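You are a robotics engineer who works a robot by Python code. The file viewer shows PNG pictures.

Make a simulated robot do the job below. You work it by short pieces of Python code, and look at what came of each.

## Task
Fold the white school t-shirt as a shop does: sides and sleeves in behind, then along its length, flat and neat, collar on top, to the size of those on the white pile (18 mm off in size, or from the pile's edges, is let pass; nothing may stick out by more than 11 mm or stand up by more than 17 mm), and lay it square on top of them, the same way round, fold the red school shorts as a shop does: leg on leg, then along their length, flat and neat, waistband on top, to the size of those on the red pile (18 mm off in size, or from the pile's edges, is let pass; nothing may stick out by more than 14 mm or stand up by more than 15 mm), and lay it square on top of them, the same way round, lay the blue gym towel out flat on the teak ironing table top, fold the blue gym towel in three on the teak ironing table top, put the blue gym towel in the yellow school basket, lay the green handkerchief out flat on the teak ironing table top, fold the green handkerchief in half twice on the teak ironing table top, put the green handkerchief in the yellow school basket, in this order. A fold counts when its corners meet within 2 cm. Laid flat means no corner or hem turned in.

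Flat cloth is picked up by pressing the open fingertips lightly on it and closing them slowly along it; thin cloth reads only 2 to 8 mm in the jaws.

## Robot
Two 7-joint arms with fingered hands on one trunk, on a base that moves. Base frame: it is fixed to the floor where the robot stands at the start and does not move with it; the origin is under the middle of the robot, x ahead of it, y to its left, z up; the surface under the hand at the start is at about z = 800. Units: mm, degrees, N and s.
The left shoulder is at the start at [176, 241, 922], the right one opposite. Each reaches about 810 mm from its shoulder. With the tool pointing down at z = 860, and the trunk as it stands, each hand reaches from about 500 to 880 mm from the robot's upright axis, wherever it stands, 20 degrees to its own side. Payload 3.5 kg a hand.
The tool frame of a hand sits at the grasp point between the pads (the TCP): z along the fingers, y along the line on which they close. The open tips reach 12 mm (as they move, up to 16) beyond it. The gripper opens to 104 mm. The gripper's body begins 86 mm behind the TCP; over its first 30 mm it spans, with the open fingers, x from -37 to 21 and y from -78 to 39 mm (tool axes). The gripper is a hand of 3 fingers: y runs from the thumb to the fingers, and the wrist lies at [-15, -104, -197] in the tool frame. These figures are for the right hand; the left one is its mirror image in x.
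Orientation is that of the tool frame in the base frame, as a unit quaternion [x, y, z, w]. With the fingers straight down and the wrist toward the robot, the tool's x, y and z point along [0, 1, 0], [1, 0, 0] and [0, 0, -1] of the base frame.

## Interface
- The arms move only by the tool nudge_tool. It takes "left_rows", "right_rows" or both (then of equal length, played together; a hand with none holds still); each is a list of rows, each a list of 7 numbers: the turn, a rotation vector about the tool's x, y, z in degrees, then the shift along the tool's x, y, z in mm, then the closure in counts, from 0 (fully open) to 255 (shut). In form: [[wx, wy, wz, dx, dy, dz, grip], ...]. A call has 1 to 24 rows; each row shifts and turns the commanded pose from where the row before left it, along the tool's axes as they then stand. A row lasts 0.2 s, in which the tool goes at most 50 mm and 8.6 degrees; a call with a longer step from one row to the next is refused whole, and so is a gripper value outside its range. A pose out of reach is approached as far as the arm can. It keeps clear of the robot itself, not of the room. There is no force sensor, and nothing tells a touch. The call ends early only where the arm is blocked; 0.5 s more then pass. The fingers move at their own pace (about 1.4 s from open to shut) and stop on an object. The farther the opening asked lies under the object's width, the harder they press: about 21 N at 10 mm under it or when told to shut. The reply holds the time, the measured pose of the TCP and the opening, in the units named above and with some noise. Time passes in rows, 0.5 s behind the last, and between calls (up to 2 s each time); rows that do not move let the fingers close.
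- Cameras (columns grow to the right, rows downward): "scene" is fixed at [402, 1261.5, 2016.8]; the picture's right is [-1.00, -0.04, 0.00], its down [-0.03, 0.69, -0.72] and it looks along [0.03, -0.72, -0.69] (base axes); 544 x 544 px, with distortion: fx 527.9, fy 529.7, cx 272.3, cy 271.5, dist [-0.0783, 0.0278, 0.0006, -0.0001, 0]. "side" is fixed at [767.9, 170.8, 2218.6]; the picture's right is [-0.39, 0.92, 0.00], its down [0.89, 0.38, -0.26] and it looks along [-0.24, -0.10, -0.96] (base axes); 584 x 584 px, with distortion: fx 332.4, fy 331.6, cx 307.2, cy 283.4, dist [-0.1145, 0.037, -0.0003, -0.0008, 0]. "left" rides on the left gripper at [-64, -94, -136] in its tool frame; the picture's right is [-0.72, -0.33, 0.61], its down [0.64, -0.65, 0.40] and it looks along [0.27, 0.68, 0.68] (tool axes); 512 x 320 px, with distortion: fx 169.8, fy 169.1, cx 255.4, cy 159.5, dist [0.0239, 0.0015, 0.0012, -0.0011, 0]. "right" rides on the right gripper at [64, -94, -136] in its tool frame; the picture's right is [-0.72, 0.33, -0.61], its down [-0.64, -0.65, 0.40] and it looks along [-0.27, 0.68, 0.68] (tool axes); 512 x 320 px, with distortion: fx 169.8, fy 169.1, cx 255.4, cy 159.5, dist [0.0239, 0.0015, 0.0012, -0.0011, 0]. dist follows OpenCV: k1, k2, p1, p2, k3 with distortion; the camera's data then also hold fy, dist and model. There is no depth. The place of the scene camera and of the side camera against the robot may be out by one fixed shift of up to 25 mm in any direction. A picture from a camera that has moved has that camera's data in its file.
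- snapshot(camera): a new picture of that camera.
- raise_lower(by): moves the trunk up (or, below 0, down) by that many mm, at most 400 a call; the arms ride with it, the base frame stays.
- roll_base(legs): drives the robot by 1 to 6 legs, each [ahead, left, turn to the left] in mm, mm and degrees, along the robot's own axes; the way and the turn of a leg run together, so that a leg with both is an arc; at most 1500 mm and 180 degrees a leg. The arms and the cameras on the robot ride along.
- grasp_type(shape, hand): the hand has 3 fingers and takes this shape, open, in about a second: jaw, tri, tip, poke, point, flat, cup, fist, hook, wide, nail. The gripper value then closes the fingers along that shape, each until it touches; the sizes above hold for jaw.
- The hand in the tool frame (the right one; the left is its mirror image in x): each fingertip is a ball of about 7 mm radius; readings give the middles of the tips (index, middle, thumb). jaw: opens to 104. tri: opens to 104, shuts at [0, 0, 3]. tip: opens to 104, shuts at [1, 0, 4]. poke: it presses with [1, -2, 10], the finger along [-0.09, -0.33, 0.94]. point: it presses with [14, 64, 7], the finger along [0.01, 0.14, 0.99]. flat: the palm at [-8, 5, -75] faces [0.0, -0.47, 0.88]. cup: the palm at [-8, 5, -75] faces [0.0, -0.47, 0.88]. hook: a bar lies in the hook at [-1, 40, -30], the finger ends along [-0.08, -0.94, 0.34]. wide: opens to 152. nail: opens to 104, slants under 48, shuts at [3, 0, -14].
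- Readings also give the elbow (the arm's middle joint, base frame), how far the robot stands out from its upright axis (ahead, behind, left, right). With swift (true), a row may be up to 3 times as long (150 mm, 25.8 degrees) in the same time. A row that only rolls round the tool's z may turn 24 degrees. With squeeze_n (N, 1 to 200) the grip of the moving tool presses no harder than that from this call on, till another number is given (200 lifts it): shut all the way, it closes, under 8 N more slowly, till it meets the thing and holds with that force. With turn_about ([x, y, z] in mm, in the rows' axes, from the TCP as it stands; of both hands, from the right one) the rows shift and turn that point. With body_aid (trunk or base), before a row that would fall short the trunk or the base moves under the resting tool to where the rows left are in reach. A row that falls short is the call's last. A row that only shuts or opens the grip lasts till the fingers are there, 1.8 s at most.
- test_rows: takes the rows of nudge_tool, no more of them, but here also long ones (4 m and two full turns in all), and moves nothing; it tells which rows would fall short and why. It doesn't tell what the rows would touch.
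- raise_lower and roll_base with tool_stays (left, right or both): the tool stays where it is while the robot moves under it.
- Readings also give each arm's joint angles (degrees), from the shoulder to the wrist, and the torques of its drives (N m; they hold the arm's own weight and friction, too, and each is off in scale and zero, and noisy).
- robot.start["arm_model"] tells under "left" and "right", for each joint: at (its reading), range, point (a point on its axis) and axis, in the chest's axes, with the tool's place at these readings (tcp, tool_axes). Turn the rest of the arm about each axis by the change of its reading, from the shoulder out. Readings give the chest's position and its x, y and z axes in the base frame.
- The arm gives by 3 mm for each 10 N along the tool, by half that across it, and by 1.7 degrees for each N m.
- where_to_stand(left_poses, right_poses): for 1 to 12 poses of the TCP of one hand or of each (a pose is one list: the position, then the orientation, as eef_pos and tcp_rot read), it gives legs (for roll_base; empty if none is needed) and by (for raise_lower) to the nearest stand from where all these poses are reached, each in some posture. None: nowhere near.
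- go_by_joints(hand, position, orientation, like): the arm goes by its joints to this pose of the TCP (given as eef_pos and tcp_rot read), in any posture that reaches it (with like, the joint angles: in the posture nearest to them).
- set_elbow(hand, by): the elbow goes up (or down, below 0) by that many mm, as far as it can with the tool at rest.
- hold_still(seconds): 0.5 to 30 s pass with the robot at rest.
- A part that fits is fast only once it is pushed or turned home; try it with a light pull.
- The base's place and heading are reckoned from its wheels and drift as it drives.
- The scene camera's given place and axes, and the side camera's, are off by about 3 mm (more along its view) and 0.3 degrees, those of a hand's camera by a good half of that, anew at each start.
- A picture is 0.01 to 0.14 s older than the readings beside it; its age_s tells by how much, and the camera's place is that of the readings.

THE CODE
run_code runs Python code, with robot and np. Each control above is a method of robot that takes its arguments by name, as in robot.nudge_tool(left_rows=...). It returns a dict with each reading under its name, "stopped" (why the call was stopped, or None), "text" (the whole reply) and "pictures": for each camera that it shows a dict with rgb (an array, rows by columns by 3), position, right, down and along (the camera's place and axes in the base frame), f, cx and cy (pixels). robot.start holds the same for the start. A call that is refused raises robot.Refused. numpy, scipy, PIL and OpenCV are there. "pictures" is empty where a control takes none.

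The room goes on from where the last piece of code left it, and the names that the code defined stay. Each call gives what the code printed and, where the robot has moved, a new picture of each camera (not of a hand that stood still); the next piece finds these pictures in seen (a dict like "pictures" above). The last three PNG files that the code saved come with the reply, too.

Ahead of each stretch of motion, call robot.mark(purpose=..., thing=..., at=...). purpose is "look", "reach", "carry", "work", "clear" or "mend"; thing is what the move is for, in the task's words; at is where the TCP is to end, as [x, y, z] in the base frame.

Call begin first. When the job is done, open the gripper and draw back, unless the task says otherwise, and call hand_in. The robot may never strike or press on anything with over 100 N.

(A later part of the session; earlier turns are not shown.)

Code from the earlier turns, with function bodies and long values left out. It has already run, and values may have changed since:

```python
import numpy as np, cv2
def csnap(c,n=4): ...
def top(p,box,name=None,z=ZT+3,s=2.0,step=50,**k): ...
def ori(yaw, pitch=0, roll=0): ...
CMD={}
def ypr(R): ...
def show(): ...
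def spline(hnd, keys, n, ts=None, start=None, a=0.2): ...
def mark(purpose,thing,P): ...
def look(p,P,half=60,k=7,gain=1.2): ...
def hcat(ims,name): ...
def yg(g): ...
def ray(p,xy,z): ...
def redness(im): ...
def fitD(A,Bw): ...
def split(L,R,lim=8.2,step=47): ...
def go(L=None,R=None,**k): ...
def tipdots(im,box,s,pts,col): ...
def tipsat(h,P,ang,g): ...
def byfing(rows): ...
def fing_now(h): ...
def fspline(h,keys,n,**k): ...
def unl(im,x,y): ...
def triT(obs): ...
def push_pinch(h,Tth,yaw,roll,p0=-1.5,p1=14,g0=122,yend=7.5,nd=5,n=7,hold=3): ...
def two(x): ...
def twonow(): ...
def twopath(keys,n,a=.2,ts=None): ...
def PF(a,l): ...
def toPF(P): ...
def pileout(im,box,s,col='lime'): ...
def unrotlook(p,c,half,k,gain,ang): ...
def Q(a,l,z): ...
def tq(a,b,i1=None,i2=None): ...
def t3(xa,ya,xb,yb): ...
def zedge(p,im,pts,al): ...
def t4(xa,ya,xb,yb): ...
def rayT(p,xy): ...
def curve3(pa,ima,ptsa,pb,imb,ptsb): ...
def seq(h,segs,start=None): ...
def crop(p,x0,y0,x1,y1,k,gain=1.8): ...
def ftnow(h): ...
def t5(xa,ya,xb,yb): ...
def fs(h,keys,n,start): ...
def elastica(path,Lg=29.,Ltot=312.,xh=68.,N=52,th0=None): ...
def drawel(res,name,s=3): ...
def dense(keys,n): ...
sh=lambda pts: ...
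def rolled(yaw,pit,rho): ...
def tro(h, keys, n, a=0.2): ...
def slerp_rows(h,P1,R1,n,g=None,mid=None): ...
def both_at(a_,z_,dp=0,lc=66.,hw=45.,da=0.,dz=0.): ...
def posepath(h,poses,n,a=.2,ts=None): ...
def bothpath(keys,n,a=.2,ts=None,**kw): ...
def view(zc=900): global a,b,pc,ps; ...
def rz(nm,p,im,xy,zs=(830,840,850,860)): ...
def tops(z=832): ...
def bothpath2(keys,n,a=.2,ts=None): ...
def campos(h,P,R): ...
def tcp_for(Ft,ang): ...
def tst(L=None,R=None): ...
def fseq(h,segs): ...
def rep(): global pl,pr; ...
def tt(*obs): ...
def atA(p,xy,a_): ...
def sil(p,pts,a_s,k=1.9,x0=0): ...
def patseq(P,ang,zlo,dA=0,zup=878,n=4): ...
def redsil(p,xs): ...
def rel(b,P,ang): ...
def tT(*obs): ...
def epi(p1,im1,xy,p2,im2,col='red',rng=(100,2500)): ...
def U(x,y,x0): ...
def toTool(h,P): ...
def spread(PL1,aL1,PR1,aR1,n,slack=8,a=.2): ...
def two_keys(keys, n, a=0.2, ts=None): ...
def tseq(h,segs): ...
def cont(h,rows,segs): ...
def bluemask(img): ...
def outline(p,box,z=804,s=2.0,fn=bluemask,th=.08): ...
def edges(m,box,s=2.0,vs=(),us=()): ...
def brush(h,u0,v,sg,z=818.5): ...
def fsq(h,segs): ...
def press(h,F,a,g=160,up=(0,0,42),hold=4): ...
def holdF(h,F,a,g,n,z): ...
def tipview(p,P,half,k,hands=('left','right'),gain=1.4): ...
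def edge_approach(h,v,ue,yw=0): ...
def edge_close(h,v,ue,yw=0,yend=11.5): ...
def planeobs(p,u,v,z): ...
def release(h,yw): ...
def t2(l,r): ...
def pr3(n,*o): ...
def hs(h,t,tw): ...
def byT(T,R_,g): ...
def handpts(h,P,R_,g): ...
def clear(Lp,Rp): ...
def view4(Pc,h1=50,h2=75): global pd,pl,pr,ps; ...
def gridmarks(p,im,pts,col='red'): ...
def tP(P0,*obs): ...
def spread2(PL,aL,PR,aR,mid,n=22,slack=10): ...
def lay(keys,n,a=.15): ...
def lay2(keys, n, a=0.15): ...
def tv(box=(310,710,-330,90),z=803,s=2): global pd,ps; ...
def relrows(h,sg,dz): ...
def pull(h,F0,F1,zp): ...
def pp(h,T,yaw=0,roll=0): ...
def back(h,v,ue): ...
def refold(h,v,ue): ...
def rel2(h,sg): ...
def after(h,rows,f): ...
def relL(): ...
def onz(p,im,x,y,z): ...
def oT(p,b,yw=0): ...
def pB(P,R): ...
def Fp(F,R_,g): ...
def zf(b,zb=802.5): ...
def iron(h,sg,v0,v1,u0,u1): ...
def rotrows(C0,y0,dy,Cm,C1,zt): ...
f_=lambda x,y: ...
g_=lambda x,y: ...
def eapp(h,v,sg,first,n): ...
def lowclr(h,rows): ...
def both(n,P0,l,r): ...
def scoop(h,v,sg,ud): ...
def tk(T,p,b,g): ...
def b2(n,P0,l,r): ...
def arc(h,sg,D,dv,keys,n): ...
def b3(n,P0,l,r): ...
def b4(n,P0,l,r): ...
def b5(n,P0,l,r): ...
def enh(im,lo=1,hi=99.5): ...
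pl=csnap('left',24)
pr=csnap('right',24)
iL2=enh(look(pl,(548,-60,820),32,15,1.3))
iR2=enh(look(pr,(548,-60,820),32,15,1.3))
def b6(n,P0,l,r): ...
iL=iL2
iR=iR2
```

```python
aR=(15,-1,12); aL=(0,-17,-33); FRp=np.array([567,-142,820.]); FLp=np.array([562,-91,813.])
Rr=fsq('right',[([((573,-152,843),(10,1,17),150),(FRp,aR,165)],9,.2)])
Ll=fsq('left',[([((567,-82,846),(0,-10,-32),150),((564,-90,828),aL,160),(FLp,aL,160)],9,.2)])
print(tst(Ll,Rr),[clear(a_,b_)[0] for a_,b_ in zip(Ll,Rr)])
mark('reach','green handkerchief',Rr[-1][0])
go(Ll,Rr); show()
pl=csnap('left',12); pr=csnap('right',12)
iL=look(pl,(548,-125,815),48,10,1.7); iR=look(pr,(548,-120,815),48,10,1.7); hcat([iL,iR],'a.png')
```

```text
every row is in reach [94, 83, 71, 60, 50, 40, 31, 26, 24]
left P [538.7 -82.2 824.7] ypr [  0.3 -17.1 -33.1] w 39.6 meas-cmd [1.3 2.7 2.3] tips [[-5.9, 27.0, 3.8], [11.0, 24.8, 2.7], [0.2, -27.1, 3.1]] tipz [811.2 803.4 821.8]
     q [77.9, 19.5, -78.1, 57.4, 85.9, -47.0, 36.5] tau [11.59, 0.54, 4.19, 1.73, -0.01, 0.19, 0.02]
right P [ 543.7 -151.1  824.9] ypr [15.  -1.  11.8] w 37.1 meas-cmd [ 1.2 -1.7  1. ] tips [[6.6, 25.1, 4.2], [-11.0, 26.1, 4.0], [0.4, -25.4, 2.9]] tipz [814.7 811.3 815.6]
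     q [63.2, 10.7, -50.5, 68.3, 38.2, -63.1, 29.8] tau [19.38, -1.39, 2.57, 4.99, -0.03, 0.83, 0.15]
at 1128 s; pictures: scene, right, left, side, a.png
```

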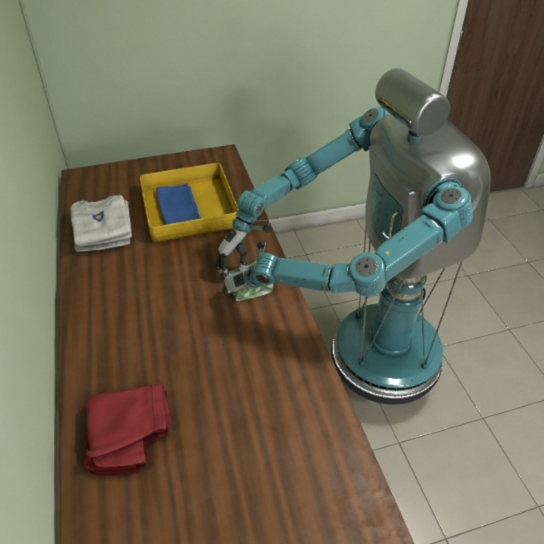

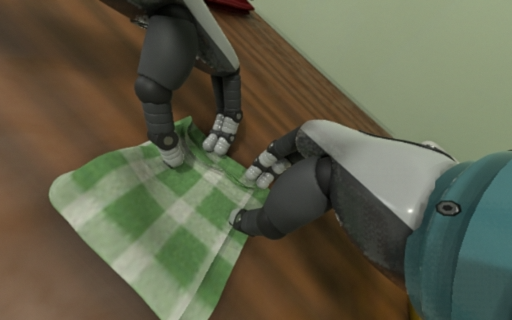

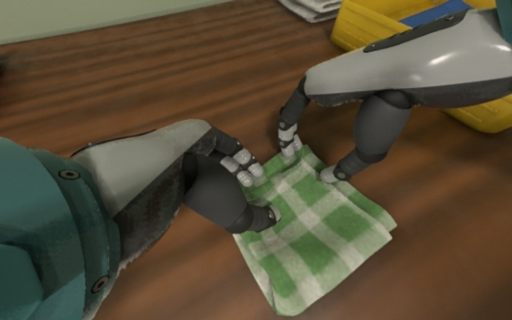

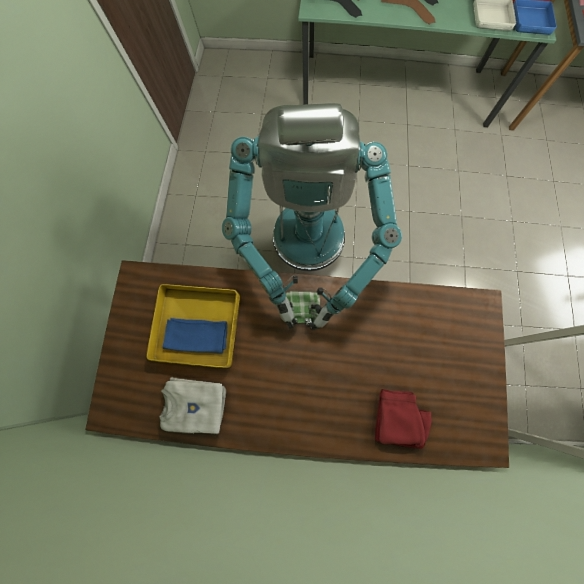

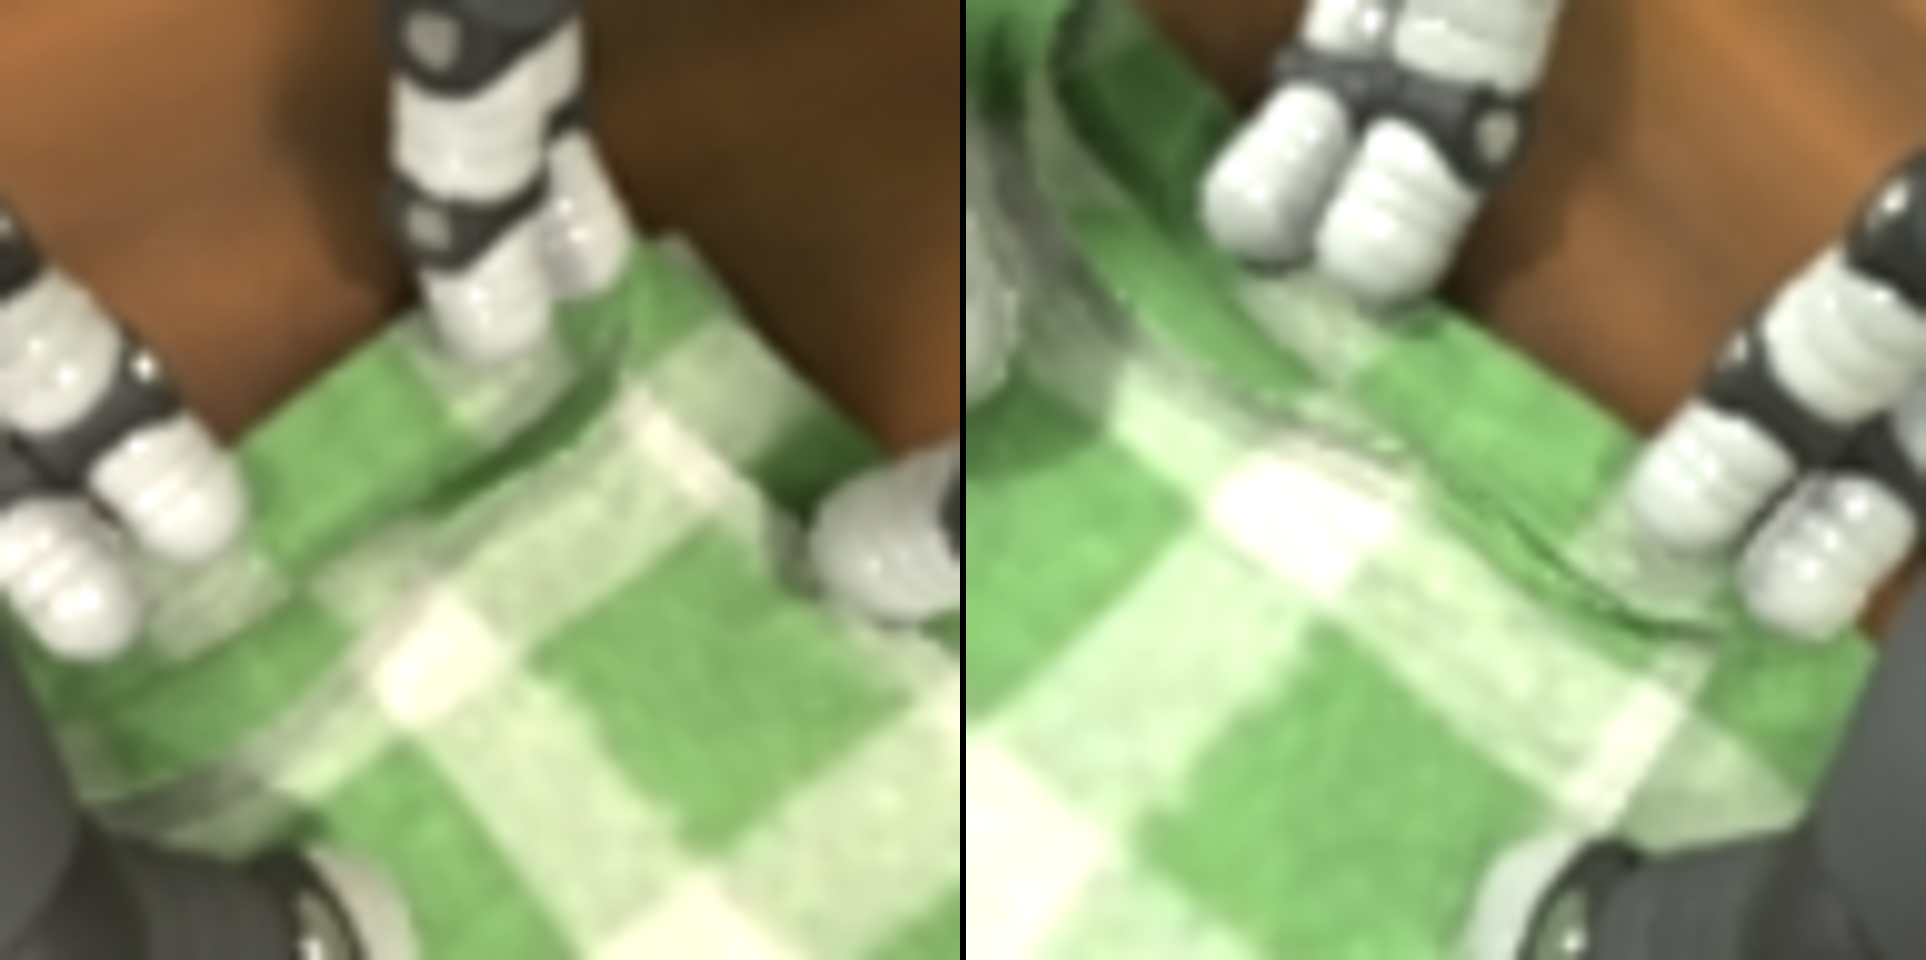

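```python
F_=FRp+[-2,2,-2]; a_=(15,3,12)
R2=[(F_-ori(*a_)@np.array([0,max(5,yg(g)),3.5]),ori(*a_),g) for g in(175,195,215,235,255,255,255,255)]
mark('reach','green handkerchief',R2[-1][0])
go(None,R2); show()
pl=csnap('left',12); pr=csnap('right',12)
iL=look(pl,(548,-125,815),48,10,1.7); iR=look(pr,(548,-120,815),48,10,1.7); hcat([iL,iR],'a.png')
```

```text
left P [538.6 -81.3 825.2] ypr [  0.1 -16.8 -33. ] w 39.3 meas-cmd [1.2 3.6 2.8] tips [[-5.9, 27.0, 3.8], [10.3, 25.5, 3.9], [0.2, -27.1, 3.1]] tipz [811.8 803.3 822.2]
     q [78.0, 19.6, -78.1, 57.7, 85.8, -46.8, 36.8] tau [10.7, 0.98, 3.26, 1.06, -0.2, -0.07, -0.03]
right P [ 556.6 -142.9  821.6] ypr [15.   3.2 12.1] w 0.0 meas-cmd [-0.6 -0.2  0.6] tips [[5.8, 2.3, 3.7], [-10.9, 4.1, 4.5], [0.5, -10.6, 3.8]] tipz [812.3 808.1 810.4]
     q [62.5, 9.5, -50.5, 66.6, 34.9, -58.1, 30.7] tau [20.04, -1.31, 2.37, 5.3, -0.09, 0.79, 0.15]
at 1130 s; pictures: scene, right, side, a.png
```

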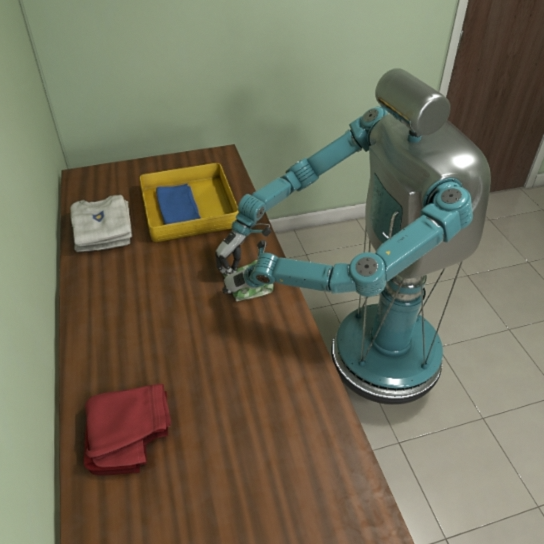

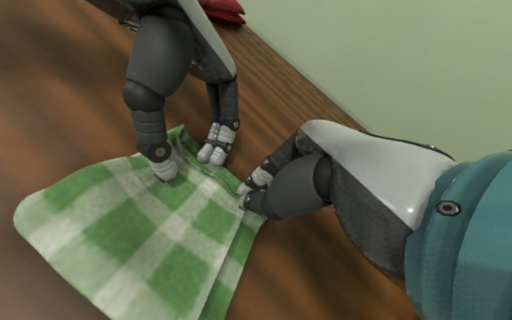

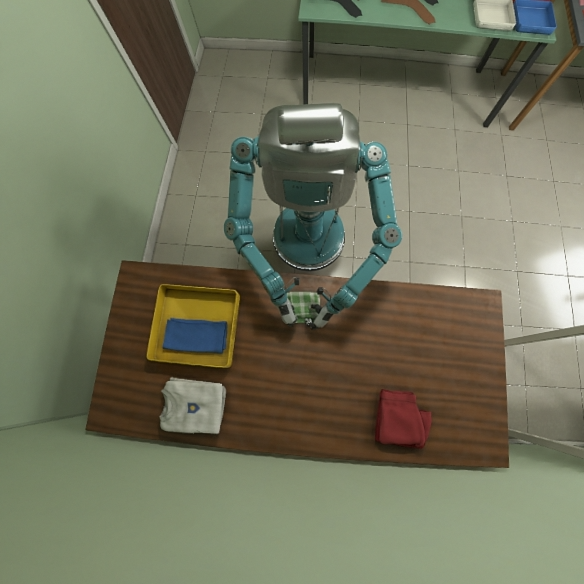

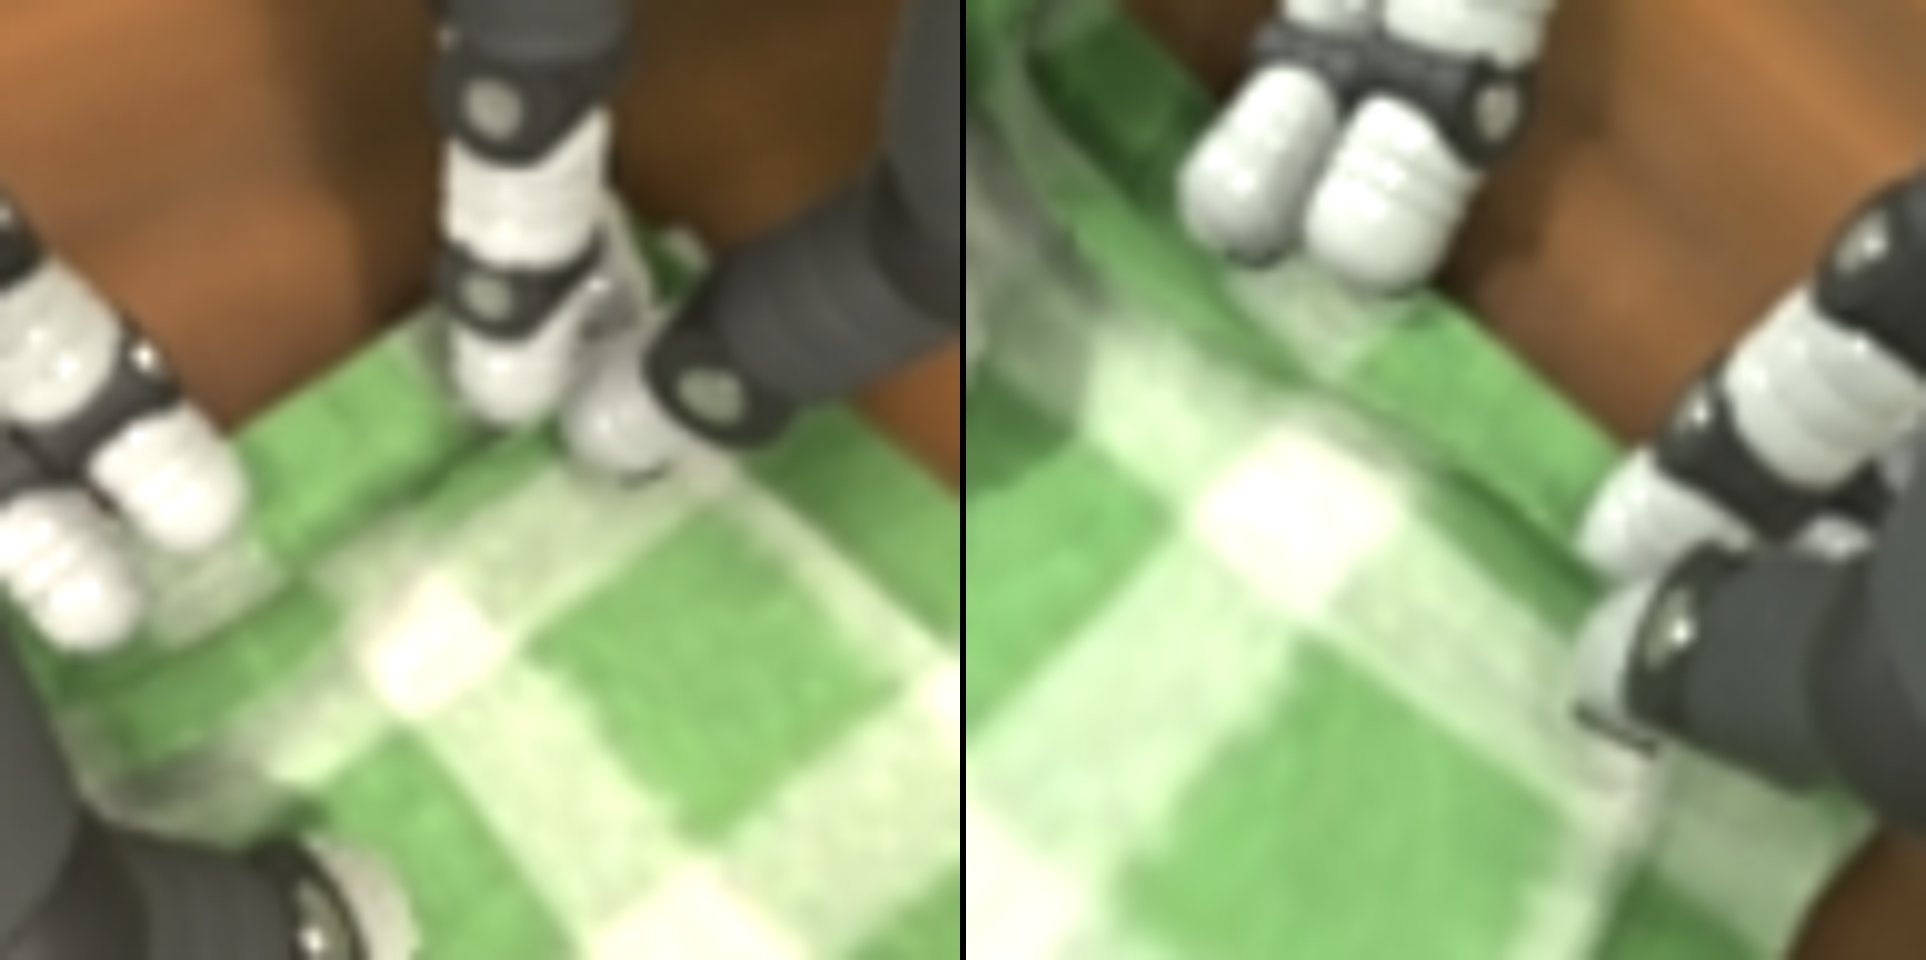

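```python
pl0,pr0=pl,pr
Rr=spline('right',[(CMD['right'][0]+[2,-12,5],a_,255)],5,a=.25)
mark('work','green handkerchief',Rr[-1][0])
go(None,Rr); show()
pl=csnap('left',12); pr=csnap('right',12)
iL=look(pl,(548,-125,815),48,10,1.7); iR=look(pr,(548,-120,815),48,10,1.7); hcat([iL,iR],'a.png')
box=(440,600,-210,-20)
hcat([top(pl0,box,None,z=806,s=4.5,gain=1.6,step=20),top(pl,box,None,z=806,s=4.5,gain=1.6,step=20)],'b.png')
```

```text
left P [538.6 -81.2 825.3] ypr [  0.1 -16.8 -33. ] w 39.8 meas-cmd [1.1 3.7 2.9] tips [[-5.9, 27.0, 3.8], [10.3, 25.5, 3.9], [0.2, -27.1, 3.1]] tipz [811.9 803.4 822.3]
     q [78.0, 19.7, -78.2, 57.8, 85.7, -46.8, 36.8] tau [10.74, 0.54, 3.46, 1.01, -0.25, -0.01, -0.02]
right P [ 560.2 -156.5  823.9] ypr [15.   3.2 12.1] w 0.0 meas-cmd [ 0.9 -1.7 -2.1] tips [[5.2, 0.4, 2.9], [-10.6, 1.4, 3.1], [-1.8, -6.4, 2.7]] tipz [815.2 811.7 813.5]
     q [62.6, 11.1, -49.7, 67.6, 36.3, -58.5, 29.5] tau [20.9, -1.76, 2.67, 4.86, -0.05, 0.91, 0.1]
at 1132 s; pictures: scene, right, side, a.png, b.png
```

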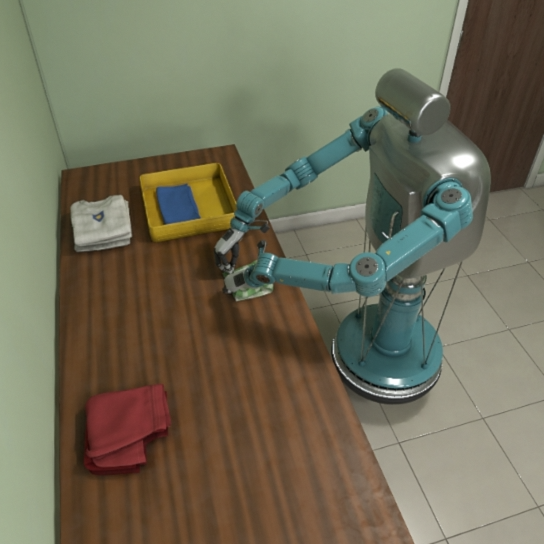

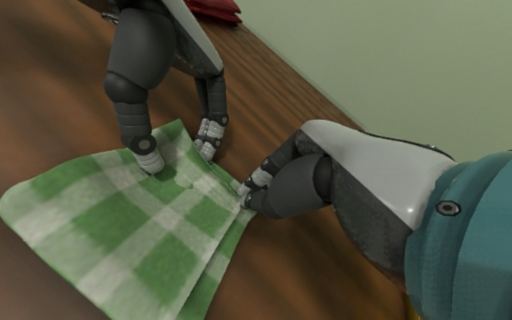

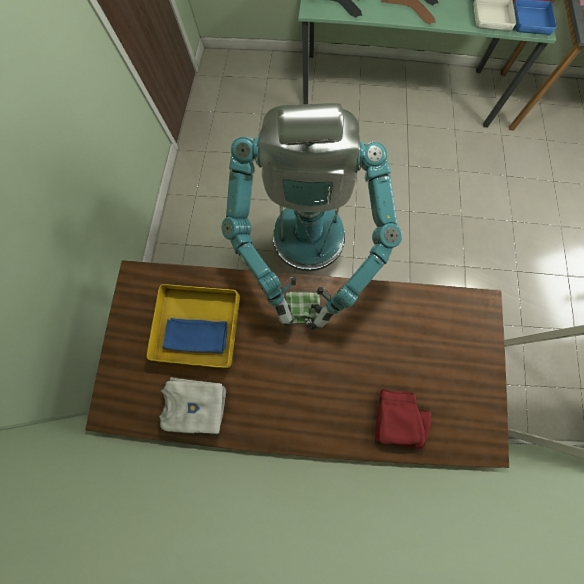

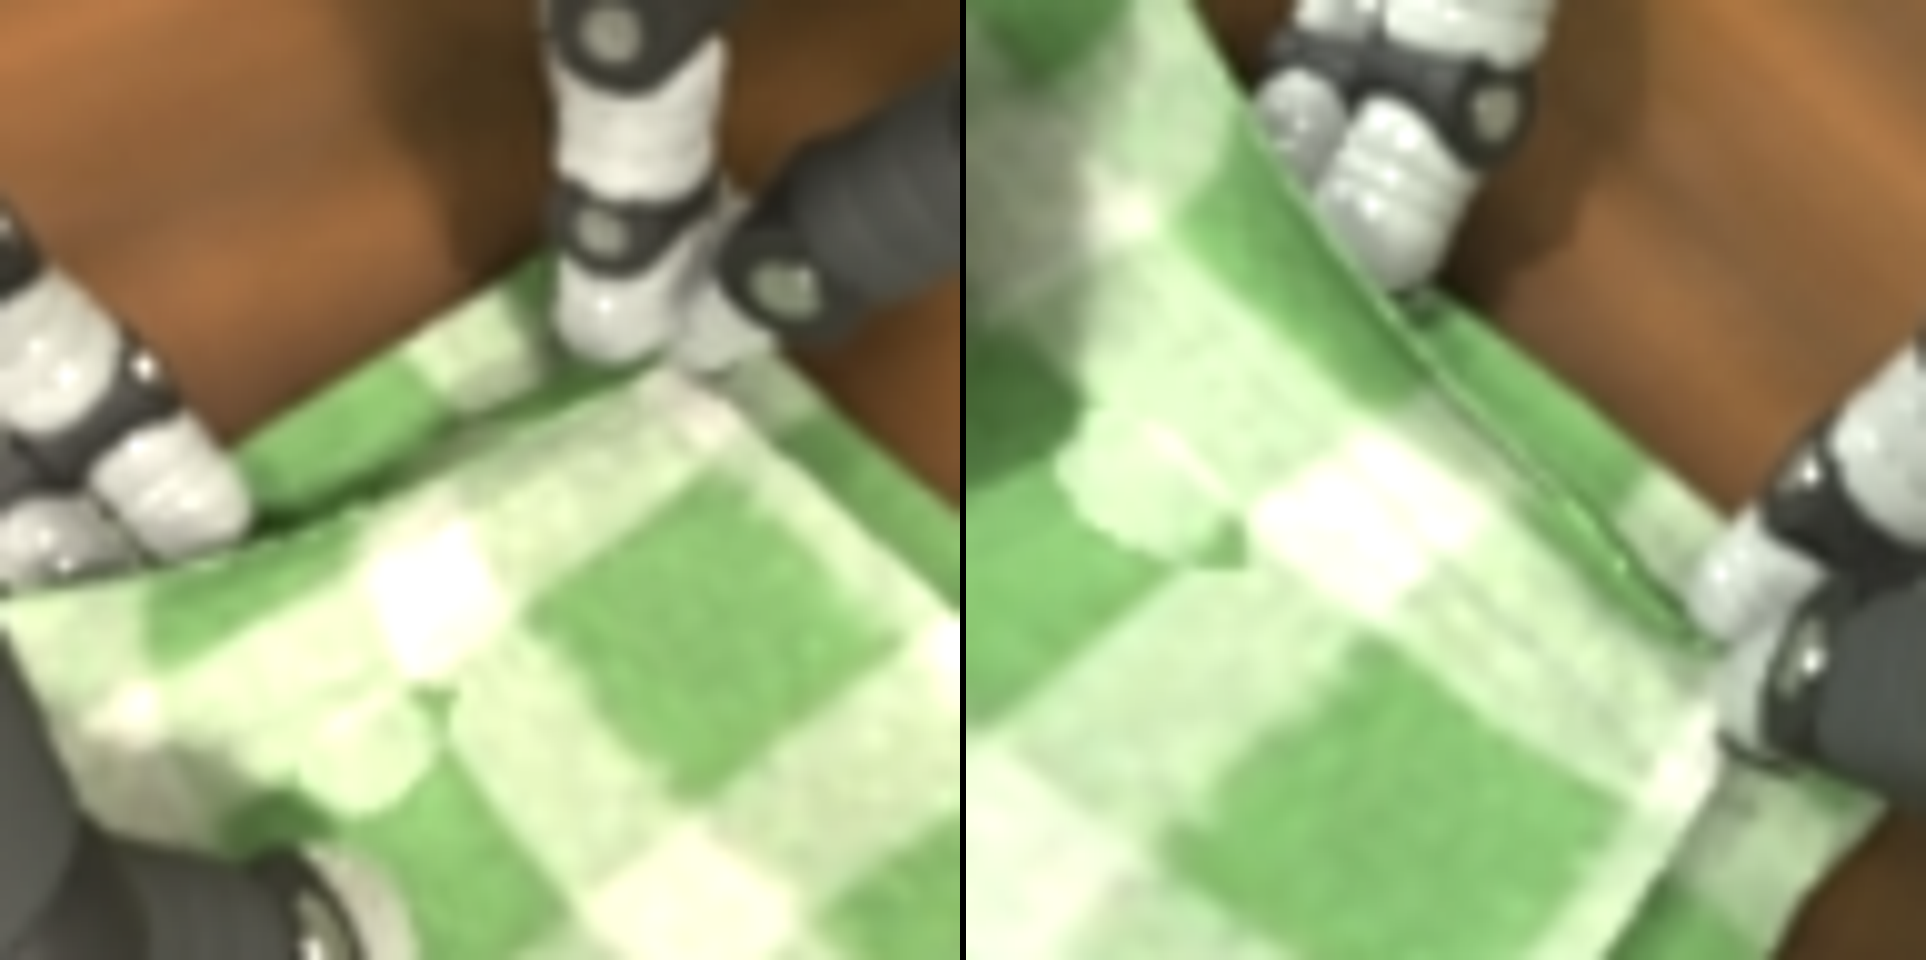

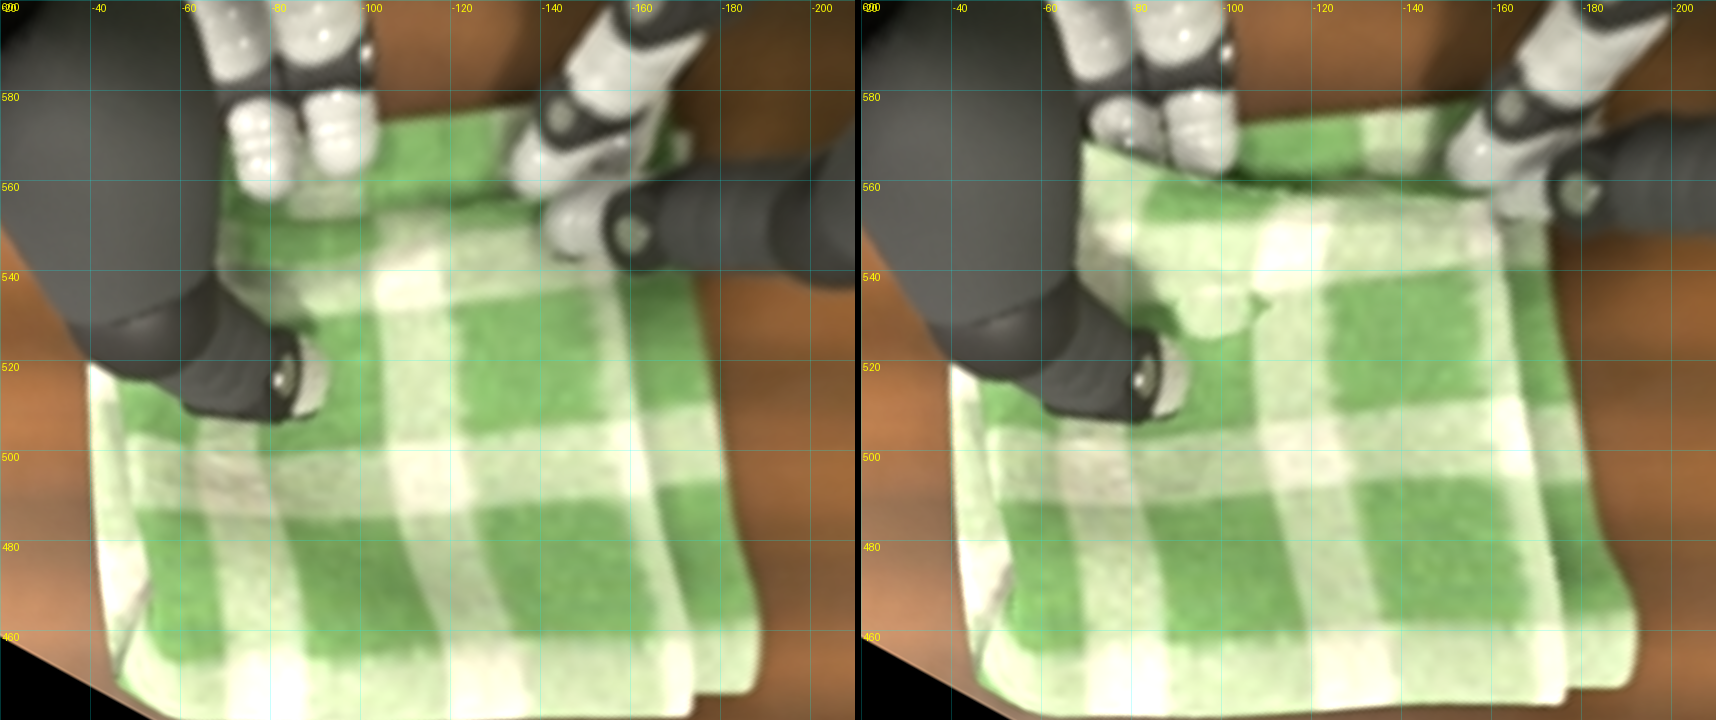

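```python
P_=CMD['right'][0]+[5,-1,-1]; R_=ori(*a_); R1=spline('right',[(P_,a_,255)],3,a=.25)
T0=P_+R_@np.array([0,-8,3.]); print(T0)
def tq(T,a,g,y=8): Rr_=ori(*a); return (np.array(T,float)-Rr_@np.array([0,-max(y,yg(g)),3.]),Rr_,g)
R2=[tq(T0+np.array(d),(15-i*.7,p,12),g) for i,(d,p,g) in enumerate((((0,0,0),4,238),((0,0,0),6,215),((0,0,0),9,192),((0,0,-1),12,170),((1,0,-3),14,160),((4,0,-5),15,160),((8,0,-6.5),15,160),((12,0,-8),15,160),((14,0,-9.5),15,160),((14,0,-10),15,160)))]
print(np.round(tipsat('right',R2[-1][0],ypr(R2[-1][1]),160),1),tst(None,R1+R2))
mark('work','green handkerchief',R2[-1][0])
go(None,R1+R2); show()
pl=csnap('left',12); pr=csnap('right',12)
iL=look(pl,(555,-130,815),48,10,1.6); iR=look(pr,(555,-125,815),48,10,1.6); hcat([iL,iR],'a.png')
hcat([top(pl,box,None,z=806,s=4.5,gain=1.6,step=20),top(pr,box,None,z=806,s=4.5,gain=1.6,step=20)],'b.png')
```

```text
[ 556.52289919 -157.07431048  821.6693269 ]
[[ 621.4 -146.1  825.5]
 [ 623.9 -162.5  822. ]
 [ 569.8 -157.1  811.5]] every row is in reach
left P [538.3 -81.4 825. ] ypr [  0.2 -16.9 -33.1] w 40.1 meas-cmd [0.9 3.6 2.6] tips [[-5.9, 27.0, 3.8], [11.8, 27.1, 3.4], [0.2, -27.1, 3.1]] tipz [811.6 802.2 822. ]
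     q [77.9, 19.6, -78.2, 57.7, 85.8, -46.9, 36.8] tau [11.16, 0.38, 3.66, 0.6, -0.2, 0.06, -0.01]
right P [ 596.7 -156.   822.2] ypr [ 8.6 15.1 12. ] w 39.6 meas-cmd [ 1.  -0.7  0.9] tips [[5.1, 26.1, 3.2], [-10.0, 27.1, 3.6], [0.3, -27.8, 2.5]] tipz [819.9 816.6 805.8]
     q [58.4, 8.5, -47.9, 66.0, 17.4, -47.9, 42.0] tau [18.73, -1.4, 2.07, 5.84, -0.25, 0.74, 0.22]
at 1135 s; pictures: scene, right, side, a.png, b.png
```

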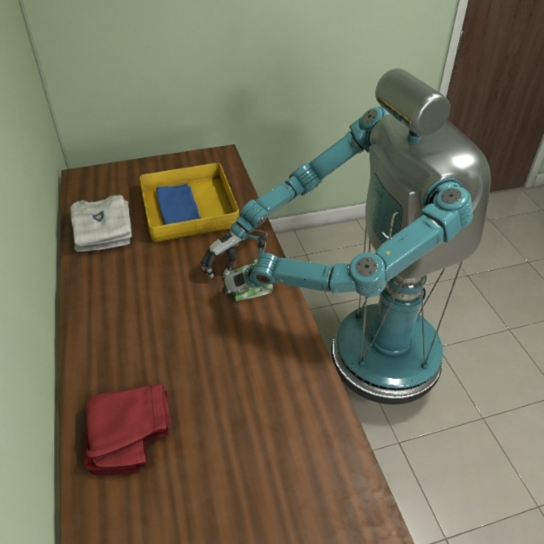

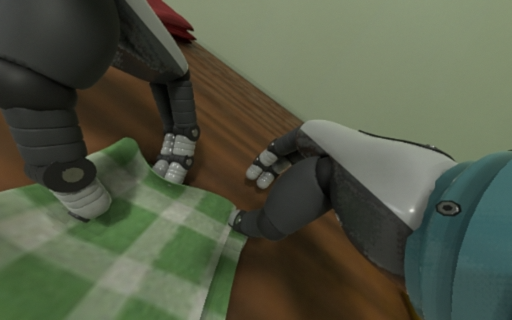

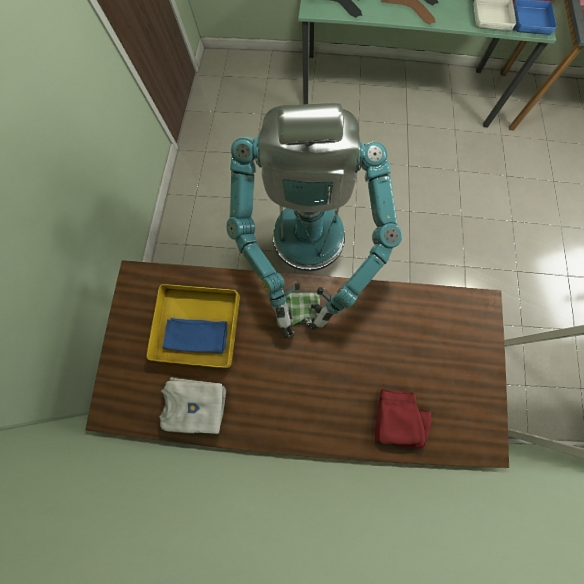

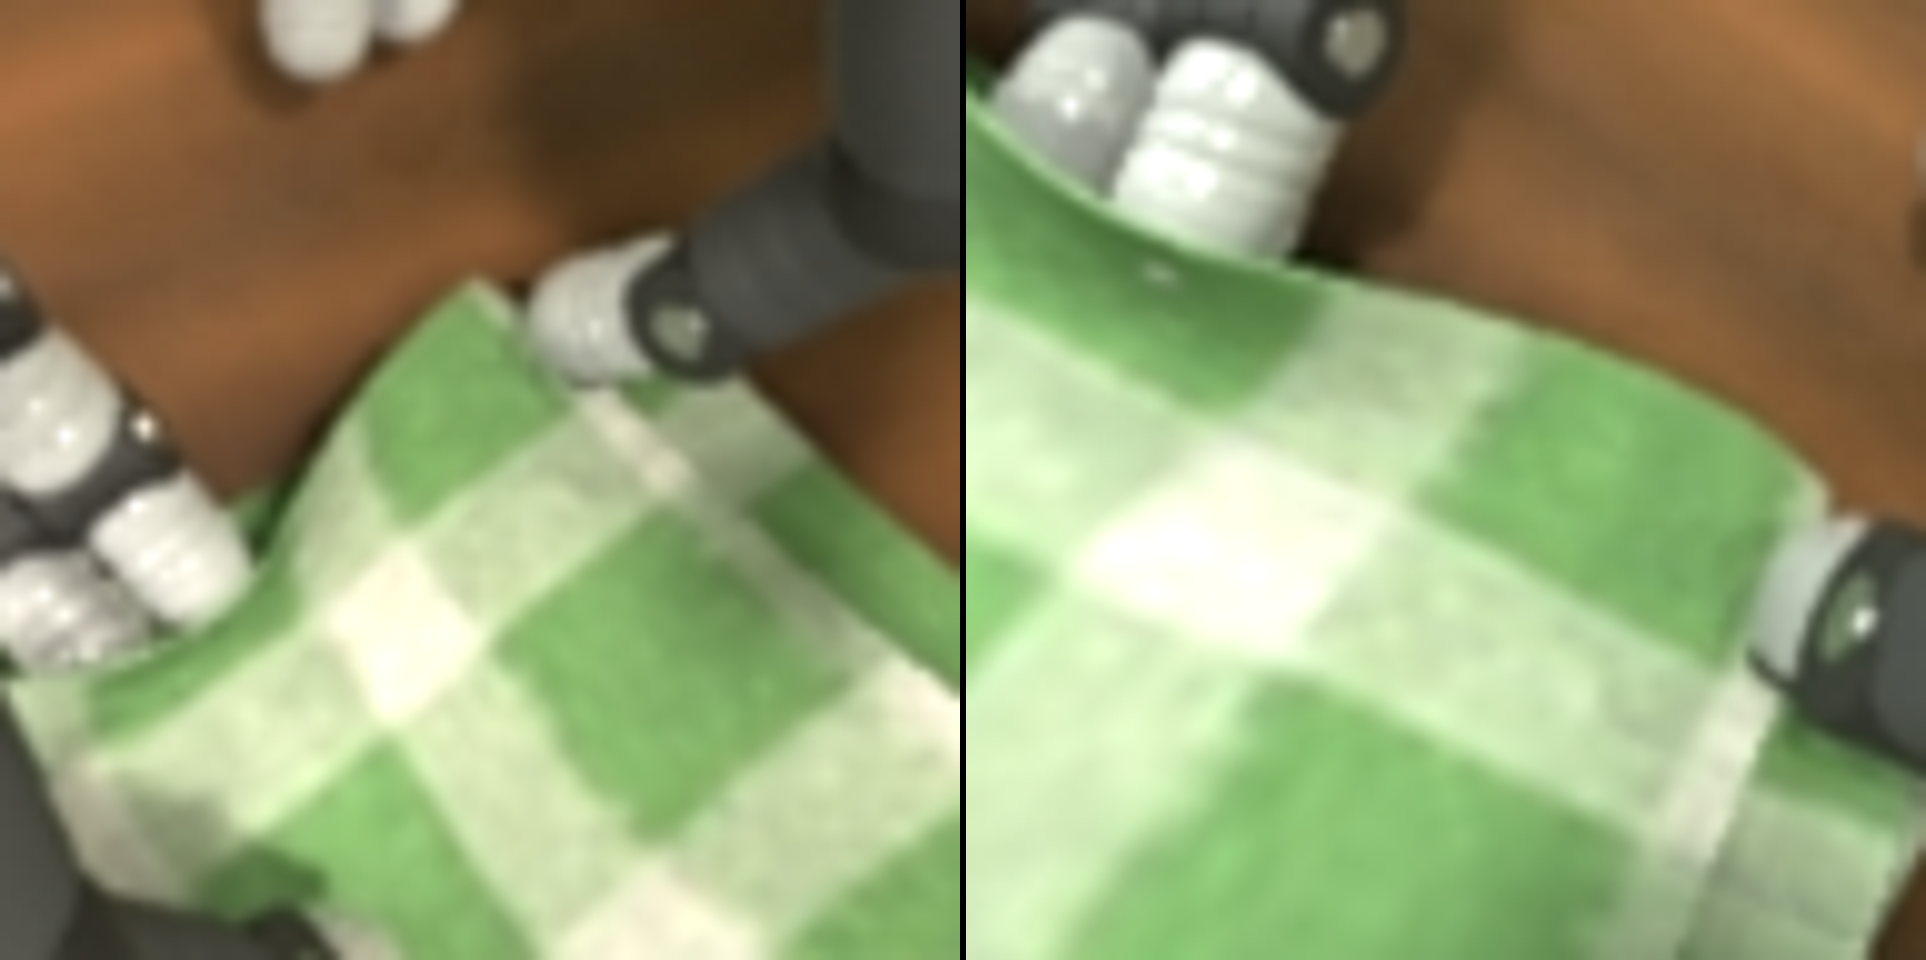

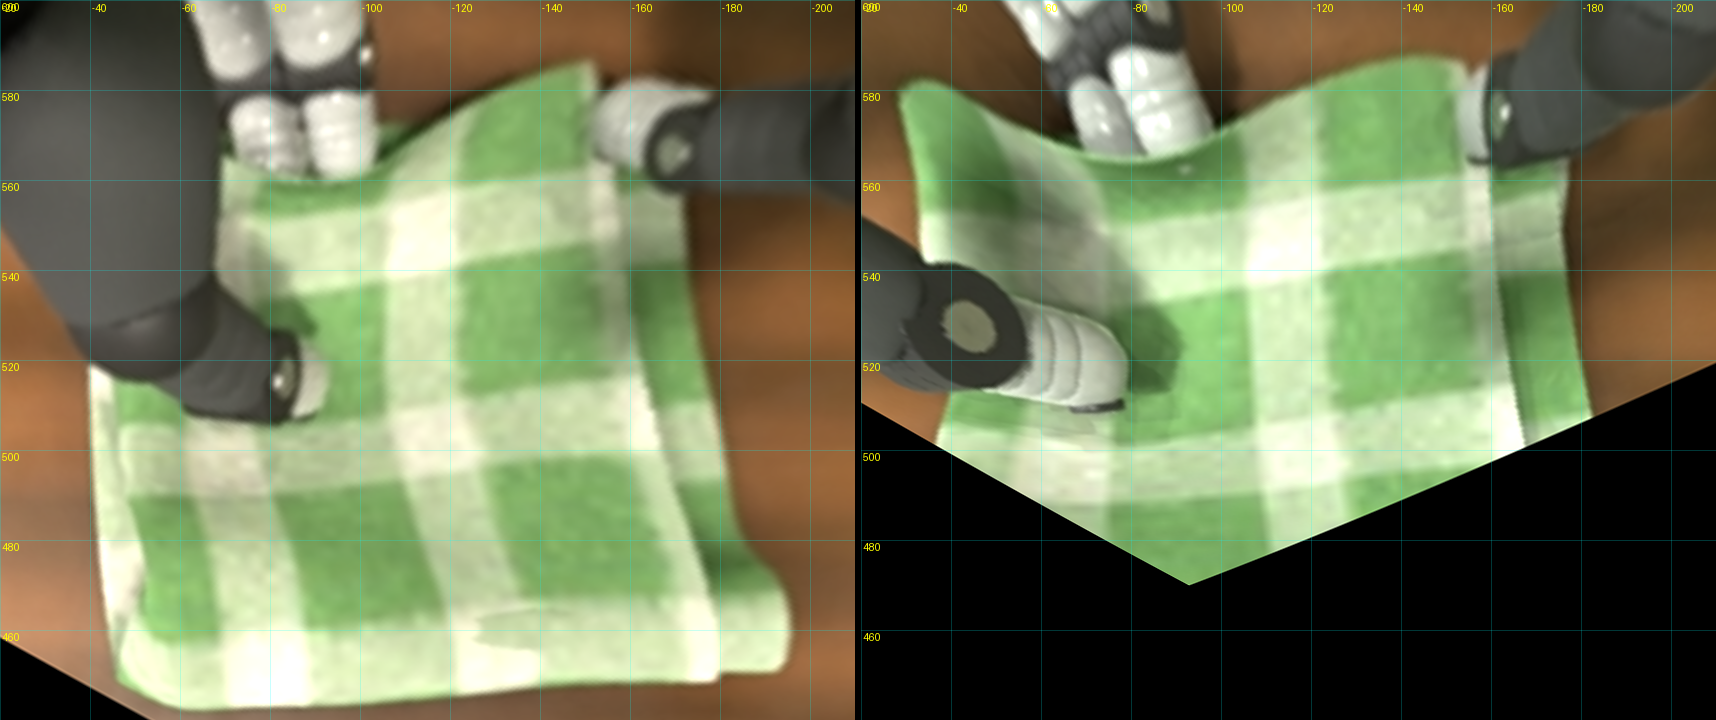

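```python
Rr=fsq('right',[([((618,-156,838),(9,11,13),160),((590,-156,852),(12,3,16),160)],7,.2)])
aL=(0,-17,-24)
Ll=fsq('left',[([((562,-91,816),(0,-17,-32),160)],2,0),([((557,-96,814.8),(0,-17,-26),160),((550,-100,814.5),aL,160)],6,.2)])
Rr+=[Rr[-1]]
print(tst(Ll,Rr),[clear(a_,b_)[0] for a_,b_ in zip(Ll,Rr)],np.round(tipsat('left',Ll[-1][0],aL,160),1))
mark('mend','green handkerchief',Ll[-1][0])
go(Ll,Rr); show()
pl=csnap('left',12); pr=csnap('right',12)
iL=look(pl,(550,-125,815),48,10,1.6); iR=look(pr,(550,-120,815),48,10,1.6); hcat([iL,iR],'a.png')
hcat([top(pl,box,None,z=806,s=4.5,gain=1.6,step=20),top(pr,box,None,z=806,s=4.5,gain=1.6,step=20)],'b.png')
```

```text
every row is in reach [46, 49, 47, 43, 39, 37, 31, 26] [[ 549.9 -105.7  816.5]
 [ 549.9  -90.1  809.6]
 [ 498.3  -93.4  829.4]]
left P [525.6 -94.4 825.5] ypr [ -0.1 -16.9 -23.8] w 40.0 meas-cmd [0.2 1.1 0.8] tips [[-5.9, 27.0, 3.8], [11.8, 27.1, 3.4], [0.2, -27.1, 3.1]] tipz [810.4 803.5 822.9]
     q [82.8, 17.6, -85.4, 62.0, 77.9, -51.0, 48.5] tau [13.32, -0.12, 5.69, 1.01, 0.1, 0.38, -0.02]
right P [ 565.  -163.3  853.6] ypr [11.9  3.1 16.1] w 39.7 meas-cmd [ 1.2 -1.2 -0.4] tips [[5.1, 26.1, 3.2], [-10.0, 27.1, 3.6], [0.3, -27.8, 2.5]] tipz [846.3 841.8 842.9]
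     q [63.3, 12.6, -46.8, 70.3, 38.3, -61.0, 32.4] tau [19.85, -1.63, 2.48, 5.06, -0.12, 0.87, 0.15]
at 1137 s; pictures: scene, right, left, side, a.png, b.png
```

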